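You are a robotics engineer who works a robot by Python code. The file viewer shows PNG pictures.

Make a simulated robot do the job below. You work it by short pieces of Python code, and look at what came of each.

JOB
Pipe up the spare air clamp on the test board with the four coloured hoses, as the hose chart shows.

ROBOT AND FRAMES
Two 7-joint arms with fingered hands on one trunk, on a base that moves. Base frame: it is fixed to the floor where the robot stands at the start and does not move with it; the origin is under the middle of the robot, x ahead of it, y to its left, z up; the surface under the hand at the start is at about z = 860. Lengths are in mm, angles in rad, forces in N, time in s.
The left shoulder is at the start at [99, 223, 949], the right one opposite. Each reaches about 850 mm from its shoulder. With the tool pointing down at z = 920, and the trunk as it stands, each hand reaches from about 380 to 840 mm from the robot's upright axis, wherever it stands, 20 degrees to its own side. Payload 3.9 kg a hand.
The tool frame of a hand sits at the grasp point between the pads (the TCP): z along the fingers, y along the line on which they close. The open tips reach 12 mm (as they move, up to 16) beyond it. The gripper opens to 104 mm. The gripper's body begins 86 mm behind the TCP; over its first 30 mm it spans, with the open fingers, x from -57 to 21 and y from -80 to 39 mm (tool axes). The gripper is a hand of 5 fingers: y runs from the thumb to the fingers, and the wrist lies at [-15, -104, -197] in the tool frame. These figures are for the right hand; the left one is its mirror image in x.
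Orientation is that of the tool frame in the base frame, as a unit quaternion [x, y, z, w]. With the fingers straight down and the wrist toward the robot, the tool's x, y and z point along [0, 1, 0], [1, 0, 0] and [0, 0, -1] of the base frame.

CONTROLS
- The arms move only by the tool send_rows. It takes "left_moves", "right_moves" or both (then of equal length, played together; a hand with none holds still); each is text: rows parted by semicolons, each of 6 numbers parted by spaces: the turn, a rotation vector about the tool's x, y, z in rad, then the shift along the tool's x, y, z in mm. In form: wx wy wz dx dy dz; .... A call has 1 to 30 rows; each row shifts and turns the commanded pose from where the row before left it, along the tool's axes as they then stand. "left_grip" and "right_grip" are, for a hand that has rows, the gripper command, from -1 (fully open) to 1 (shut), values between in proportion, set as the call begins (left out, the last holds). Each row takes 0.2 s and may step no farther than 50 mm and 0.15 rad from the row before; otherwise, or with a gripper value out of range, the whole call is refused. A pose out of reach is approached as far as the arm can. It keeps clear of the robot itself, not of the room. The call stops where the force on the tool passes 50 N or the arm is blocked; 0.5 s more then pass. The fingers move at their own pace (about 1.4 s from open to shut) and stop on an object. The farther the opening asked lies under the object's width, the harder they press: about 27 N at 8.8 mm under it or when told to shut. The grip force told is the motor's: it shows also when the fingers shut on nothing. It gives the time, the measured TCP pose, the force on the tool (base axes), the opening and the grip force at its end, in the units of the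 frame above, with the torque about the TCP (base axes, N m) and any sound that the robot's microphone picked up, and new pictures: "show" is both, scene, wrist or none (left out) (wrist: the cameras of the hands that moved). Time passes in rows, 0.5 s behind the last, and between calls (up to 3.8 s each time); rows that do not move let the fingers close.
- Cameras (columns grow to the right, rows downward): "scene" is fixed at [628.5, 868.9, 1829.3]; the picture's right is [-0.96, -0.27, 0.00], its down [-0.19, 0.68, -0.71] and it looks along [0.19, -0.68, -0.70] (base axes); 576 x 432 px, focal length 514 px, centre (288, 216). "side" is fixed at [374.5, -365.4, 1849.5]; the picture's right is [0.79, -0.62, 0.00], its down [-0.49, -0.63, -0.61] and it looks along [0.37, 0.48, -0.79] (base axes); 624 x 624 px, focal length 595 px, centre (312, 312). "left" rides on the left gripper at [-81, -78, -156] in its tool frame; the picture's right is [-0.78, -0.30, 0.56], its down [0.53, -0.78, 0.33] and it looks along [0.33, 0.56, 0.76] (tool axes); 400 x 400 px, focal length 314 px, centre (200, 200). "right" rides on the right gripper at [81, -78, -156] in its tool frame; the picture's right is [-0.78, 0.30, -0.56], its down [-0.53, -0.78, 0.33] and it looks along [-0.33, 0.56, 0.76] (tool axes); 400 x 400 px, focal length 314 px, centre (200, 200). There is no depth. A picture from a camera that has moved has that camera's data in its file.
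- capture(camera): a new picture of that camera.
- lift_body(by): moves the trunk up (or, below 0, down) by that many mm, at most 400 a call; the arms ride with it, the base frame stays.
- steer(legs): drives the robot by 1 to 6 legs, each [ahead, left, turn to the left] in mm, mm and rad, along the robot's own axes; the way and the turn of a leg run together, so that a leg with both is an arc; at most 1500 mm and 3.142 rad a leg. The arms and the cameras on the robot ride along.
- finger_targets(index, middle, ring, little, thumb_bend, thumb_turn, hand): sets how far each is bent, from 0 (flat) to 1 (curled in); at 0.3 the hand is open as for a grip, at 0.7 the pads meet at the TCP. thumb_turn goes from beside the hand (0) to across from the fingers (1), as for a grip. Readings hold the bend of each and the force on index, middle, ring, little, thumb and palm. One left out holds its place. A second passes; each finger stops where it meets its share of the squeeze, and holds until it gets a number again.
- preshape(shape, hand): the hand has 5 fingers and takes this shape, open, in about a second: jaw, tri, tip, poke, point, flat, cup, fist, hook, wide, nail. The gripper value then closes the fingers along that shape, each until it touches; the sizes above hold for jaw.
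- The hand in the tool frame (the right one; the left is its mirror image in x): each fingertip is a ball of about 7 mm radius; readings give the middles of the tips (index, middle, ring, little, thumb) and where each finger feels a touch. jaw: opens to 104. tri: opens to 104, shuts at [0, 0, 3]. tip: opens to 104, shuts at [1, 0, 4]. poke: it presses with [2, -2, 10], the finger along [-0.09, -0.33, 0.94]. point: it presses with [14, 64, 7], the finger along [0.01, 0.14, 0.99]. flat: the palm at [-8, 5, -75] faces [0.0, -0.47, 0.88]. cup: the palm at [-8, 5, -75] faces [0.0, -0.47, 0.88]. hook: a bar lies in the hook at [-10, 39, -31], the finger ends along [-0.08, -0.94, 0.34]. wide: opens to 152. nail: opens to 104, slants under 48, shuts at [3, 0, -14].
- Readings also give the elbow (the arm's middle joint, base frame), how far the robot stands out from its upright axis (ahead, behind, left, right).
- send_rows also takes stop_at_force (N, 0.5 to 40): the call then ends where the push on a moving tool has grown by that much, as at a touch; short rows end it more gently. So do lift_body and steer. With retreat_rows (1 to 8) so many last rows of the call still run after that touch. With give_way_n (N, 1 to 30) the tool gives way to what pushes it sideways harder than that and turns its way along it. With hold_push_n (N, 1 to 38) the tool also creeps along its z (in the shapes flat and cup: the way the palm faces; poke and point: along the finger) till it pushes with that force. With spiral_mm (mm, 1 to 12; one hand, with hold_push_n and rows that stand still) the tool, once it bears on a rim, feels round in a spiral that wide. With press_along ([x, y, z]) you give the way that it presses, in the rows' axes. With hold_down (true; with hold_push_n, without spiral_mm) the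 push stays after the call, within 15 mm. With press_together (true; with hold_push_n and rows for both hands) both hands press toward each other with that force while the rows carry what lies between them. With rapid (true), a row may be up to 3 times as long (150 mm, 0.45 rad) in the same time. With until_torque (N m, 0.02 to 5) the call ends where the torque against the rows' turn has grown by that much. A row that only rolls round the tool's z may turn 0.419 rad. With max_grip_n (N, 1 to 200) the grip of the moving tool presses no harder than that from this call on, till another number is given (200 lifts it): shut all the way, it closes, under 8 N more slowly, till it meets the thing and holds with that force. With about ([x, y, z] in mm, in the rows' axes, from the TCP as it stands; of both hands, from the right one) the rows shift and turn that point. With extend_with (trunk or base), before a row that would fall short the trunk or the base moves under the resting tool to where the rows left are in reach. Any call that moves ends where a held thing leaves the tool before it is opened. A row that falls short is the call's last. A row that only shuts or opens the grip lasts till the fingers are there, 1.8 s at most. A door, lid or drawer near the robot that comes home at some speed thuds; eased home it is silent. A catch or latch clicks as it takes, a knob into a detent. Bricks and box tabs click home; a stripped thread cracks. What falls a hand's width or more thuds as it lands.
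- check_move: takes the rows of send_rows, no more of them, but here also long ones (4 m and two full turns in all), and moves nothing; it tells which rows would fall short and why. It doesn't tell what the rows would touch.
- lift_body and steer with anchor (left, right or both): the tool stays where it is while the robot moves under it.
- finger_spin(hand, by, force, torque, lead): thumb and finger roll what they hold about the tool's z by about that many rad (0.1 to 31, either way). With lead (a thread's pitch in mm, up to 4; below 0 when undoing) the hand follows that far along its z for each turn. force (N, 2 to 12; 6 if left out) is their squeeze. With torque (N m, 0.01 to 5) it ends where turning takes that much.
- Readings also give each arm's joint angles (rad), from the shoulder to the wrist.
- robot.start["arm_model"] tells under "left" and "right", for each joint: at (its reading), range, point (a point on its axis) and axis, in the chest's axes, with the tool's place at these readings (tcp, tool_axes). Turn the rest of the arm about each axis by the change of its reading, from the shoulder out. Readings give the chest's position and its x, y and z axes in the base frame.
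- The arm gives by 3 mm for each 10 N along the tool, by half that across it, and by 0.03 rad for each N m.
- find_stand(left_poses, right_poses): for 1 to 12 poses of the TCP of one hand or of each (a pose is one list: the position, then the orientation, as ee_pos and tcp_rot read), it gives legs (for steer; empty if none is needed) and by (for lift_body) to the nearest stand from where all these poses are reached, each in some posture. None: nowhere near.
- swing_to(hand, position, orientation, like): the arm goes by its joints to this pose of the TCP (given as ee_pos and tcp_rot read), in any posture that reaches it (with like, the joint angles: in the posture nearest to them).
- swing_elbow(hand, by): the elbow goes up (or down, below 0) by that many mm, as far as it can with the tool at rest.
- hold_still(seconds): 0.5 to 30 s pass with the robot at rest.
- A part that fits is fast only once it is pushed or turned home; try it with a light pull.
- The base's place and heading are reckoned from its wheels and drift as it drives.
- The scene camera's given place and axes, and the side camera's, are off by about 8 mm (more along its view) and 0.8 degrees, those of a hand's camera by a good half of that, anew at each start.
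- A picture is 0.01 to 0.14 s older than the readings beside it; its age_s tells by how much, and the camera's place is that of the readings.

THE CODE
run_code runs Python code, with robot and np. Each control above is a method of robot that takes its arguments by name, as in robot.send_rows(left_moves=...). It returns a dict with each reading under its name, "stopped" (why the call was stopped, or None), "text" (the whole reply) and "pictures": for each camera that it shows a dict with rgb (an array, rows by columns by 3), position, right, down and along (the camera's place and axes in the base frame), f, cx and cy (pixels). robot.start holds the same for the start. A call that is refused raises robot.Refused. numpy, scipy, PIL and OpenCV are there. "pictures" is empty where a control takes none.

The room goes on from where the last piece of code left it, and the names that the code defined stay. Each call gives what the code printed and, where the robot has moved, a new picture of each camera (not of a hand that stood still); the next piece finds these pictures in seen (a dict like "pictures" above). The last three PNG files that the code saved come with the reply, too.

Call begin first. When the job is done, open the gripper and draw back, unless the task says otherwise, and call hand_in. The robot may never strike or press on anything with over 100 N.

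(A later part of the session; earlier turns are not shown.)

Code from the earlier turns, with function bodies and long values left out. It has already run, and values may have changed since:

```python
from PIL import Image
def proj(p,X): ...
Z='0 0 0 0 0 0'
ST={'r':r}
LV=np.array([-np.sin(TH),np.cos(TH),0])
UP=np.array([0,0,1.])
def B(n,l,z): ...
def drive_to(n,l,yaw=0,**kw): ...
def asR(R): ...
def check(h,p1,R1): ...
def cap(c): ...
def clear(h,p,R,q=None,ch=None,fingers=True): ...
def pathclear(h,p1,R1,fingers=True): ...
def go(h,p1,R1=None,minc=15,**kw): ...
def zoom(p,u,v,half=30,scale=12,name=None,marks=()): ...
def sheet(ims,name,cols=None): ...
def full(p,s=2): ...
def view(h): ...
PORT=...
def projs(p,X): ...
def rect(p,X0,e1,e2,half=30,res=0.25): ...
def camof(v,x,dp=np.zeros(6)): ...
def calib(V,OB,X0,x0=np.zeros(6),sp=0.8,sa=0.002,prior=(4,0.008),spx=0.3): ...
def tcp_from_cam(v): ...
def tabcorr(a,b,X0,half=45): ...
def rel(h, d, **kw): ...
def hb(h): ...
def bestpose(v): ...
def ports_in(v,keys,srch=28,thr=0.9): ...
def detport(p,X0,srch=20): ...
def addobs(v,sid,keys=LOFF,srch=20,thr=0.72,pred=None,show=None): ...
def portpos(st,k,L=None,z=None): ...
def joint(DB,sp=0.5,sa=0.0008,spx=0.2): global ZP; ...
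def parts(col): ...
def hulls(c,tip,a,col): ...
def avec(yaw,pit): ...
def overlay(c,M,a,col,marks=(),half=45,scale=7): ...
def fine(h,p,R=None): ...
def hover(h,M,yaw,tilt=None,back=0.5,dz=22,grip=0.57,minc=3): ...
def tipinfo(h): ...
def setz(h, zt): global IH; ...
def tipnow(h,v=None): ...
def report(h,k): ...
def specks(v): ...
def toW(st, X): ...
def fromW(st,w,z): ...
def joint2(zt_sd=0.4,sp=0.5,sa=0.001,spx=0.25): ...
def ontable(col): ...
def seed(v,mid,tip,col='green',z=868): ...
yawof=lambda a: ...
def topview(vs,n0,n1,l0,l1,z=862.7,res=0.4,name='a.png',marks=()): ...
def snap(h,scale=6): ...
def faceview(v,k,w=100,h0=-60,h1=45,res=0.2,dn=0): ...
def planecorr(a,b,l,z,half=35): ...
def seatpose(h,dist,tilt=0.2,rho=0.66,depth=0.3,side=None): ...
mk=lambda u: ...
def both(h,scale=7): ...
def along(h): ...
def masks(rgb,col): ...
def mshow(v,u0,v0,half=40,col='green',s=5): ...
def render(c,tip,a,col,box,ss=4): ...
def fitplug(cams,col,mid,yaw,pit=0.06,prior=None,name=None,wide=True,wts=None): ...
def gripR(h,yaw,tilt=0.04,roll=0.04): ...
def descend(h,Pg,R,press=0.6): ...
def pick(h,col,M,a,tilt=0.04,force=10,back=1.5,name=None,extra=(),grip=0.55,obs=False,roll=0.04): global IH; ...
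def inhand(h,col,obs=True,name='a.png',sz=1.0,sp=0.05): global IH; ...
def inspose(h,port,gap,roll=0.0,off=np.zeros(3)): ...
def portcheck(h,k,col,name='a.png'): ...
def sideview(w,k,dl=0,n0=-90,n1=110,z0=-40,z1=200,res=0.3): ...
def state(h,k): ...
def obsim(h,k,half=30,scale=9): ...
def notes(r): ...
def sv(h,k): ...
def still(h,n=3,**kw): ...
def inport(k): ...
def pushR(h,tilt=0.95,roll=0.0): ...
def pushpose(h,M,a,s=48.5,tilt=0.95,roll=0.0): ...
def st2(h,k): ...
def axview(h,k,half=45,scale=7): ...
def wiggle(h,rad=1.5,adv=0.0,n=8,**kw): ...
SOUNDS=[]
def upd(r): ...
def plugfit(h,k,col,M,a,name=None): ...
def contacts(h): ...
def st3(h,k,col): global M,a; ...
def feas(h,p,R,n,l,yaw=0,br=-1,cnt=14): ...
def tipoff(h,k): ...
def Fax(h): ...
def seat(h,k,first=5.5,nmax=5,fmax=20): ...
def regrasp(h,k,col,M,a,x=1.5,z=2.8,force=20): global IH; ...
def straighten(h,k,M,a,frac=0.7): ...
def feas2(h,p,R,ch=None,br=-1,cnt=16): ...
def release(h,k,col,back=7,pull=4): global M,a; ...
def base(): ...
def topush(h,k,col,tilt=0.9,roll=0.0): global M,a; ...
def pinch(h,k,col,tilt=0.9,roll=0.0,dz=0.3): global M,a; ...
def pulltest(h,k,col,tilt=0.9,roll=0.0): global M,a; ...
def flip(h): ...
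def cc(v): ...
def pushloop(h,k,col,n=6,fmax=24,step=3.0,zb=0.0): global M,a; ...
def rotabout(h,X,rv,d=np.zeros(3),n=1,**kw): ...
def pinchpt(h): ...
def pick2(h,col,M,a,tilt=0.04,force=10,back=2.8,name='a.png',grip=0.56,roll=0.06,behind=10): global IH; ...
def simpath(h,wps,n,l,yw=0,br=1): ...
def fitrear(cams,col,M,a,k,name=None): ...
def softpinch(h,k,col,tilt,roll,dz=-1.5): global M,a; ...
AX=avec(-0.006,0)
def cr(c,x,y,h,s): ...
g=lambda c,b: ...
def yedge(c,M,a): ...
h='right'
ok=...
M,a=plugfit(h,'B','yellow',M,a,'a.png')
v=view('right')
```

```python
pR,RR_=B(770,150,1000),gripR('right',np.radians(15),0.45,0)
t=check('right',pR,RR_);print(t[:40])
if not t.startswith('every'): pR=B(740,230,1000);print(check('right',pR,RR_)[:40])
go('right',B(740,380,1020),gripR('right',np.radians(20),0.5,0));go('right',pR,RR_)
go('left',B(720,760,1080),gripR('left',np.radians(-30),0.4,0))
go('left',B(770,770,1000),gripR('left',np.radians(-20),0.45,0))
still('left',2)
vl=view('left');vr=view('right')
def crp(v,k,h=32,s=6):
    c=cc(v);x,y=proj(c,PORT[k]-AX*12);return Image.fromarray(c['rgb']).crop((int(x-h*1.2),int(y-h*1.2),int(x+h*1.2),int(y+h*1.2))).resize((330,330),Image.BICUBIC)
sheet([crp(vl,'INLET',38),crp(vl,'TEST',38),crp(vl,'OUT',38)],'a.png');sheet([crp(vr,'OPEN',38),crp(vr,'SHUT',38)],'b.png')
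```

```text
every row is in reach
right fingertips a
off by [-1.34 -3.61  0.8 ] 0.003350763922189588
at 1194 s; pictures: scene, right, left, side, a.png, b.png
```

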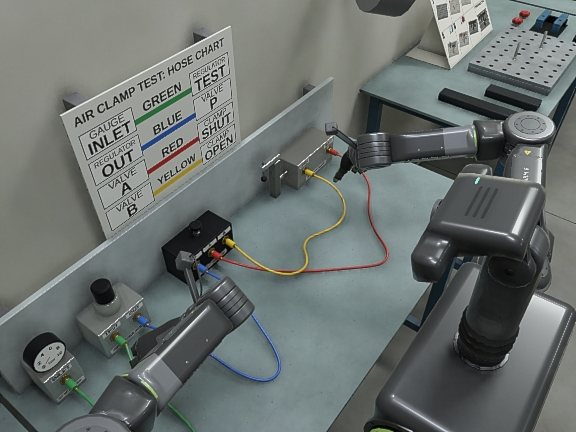

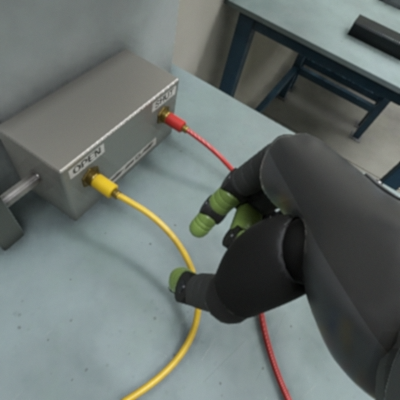

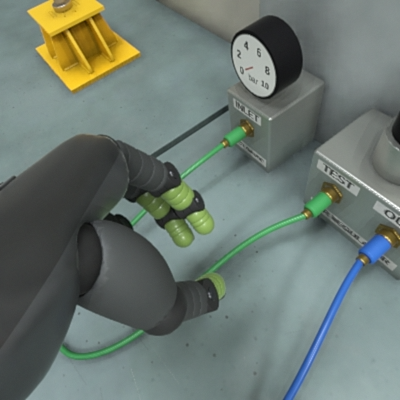

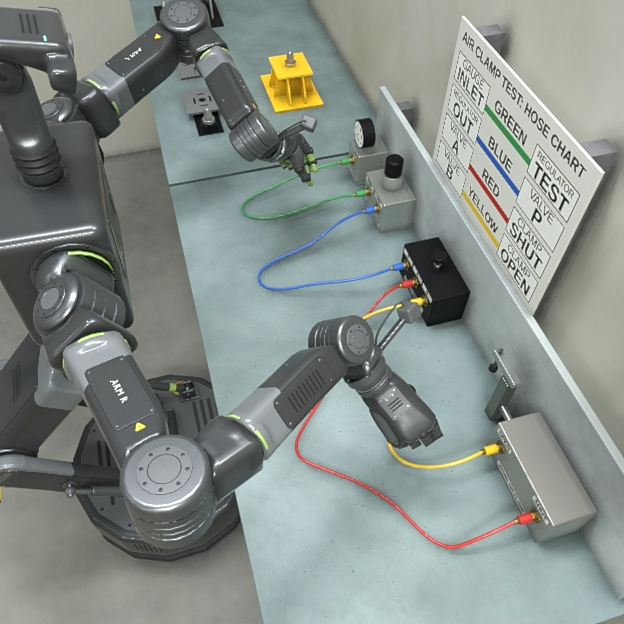

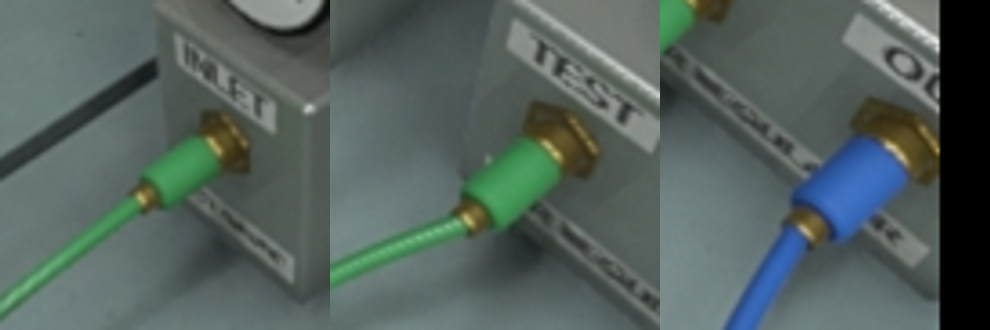

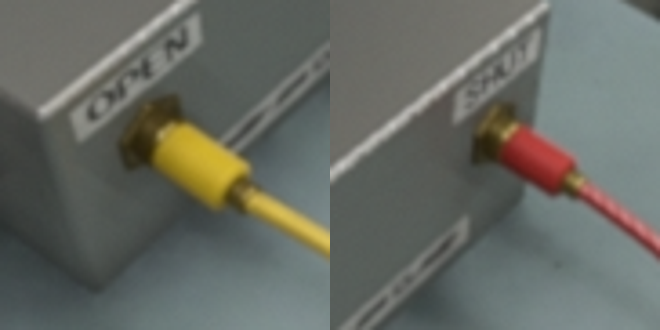

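```python
go('left',B(690,900,1100),gripR('left',np.radians(-30),0.4,0))
go('right',B(700,300,1100),gripR('right',np.radians(30),0.4,0))
for hh in ('left','right'): upd(robot.preshape(shape='jaw',hand=hh))
upd(robot.send_rows(left_moves=';'.join([Z]*3),right_moves=';'.join([Z]*3),left_grip=-1,right_grip=-1))
r=drive_to(-20,600);print(r['stopped'],base())
upd(robot.hold_still(seconds=3))
print(ST['r']['left_opening'] if 'left_opening' in ST['r'] else '');hb('left');hb('right')
s1=cap('side');s2=cap('scene');P0=robot.start['pictures']
if 'side' in P0: sheet([Image.fromarray(P0['side']['rgb']),Image.fromarray(s1['rgb'])],'a.png')
sheet([Image.fromarray(P0['scene']['rgb']),Image.fromarray(s2['rgb'])],'b.png')
```

```text
off by [ 3.11  2.3  -0.4 ] 0.012058690116605144
None (np.float64(-18.61684761638557), np.float64(601.256902650463), np.float64(-0.00016785683991027422))

left B [ 391.64  900.81 1100.5 ] F [-0.14 -0.07  0.02] w 98.4 gf 0.0 ff [0.0, 0.0, 0.0, 0.0, 0.1, 0.0] []
right B [ 403.97  303.39 1099.6 ] F [ 0.05 -0.07 -0.03] w 96.1 gf 0.0 ff [0.0, 0.0, 0.0, 0.0, 0.0, 0.0] []
at 1207 s; pictures: scene, right, left, side, a.png, b.png
```

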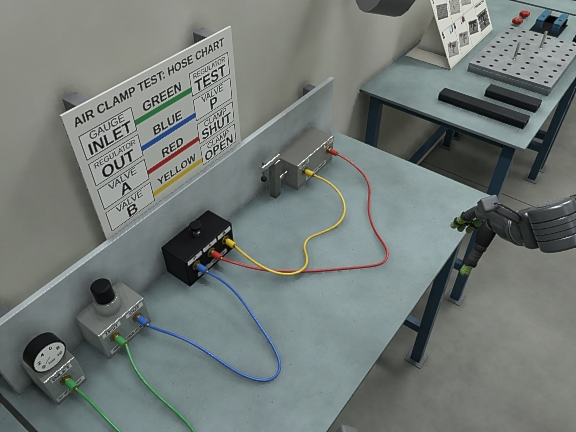

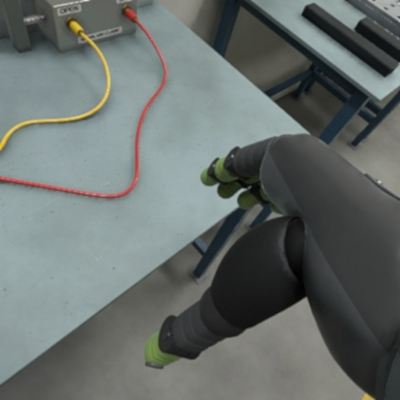

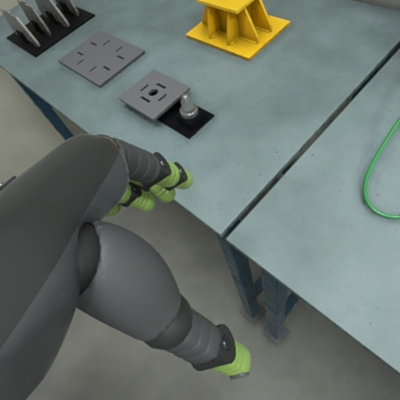

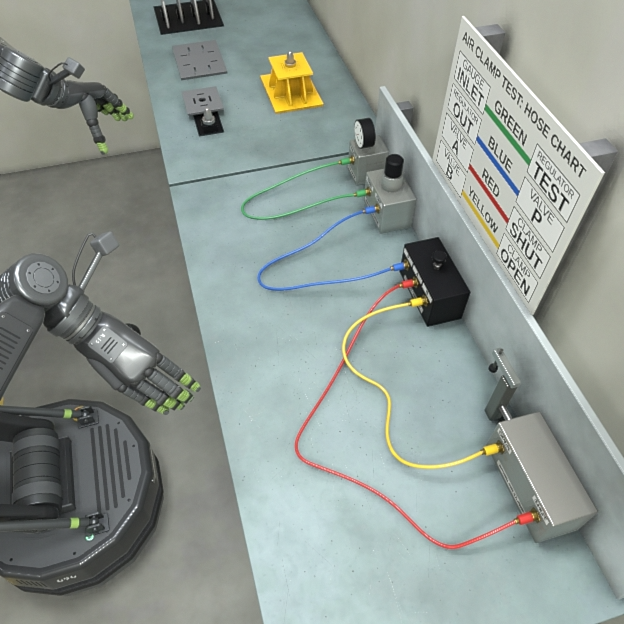

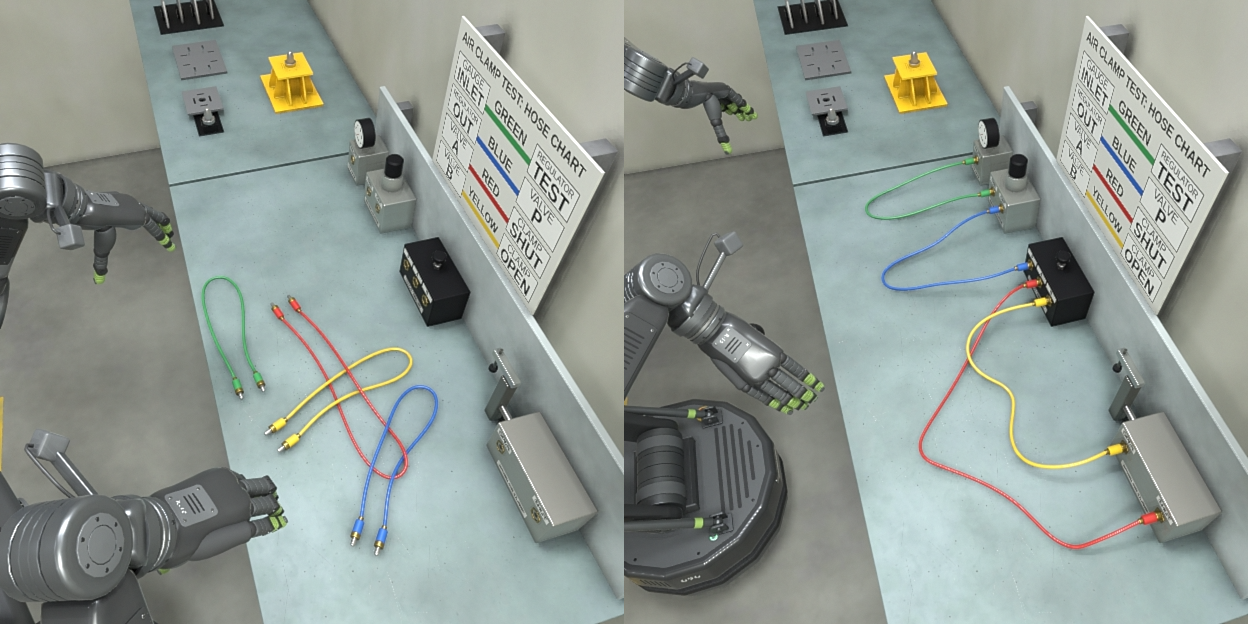

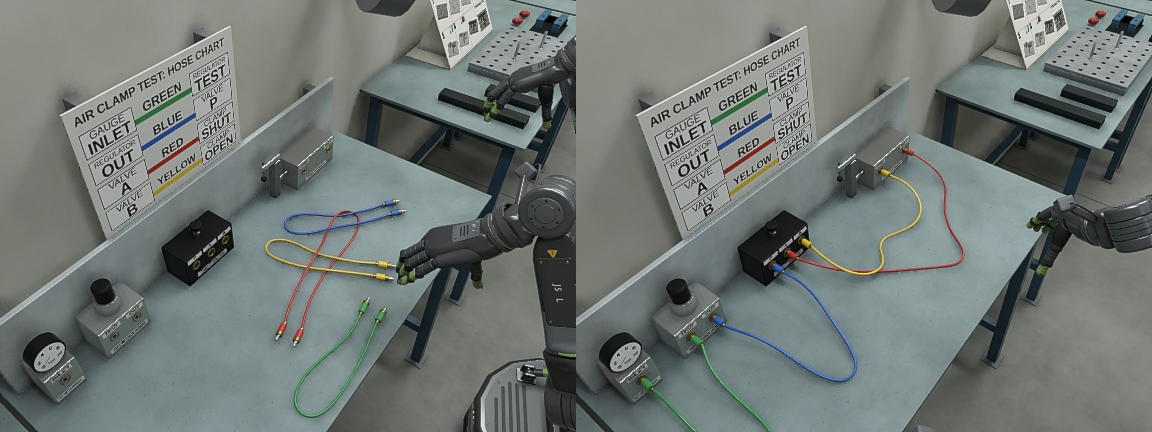

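Request:
hand_in()

```text
Handed in.
```

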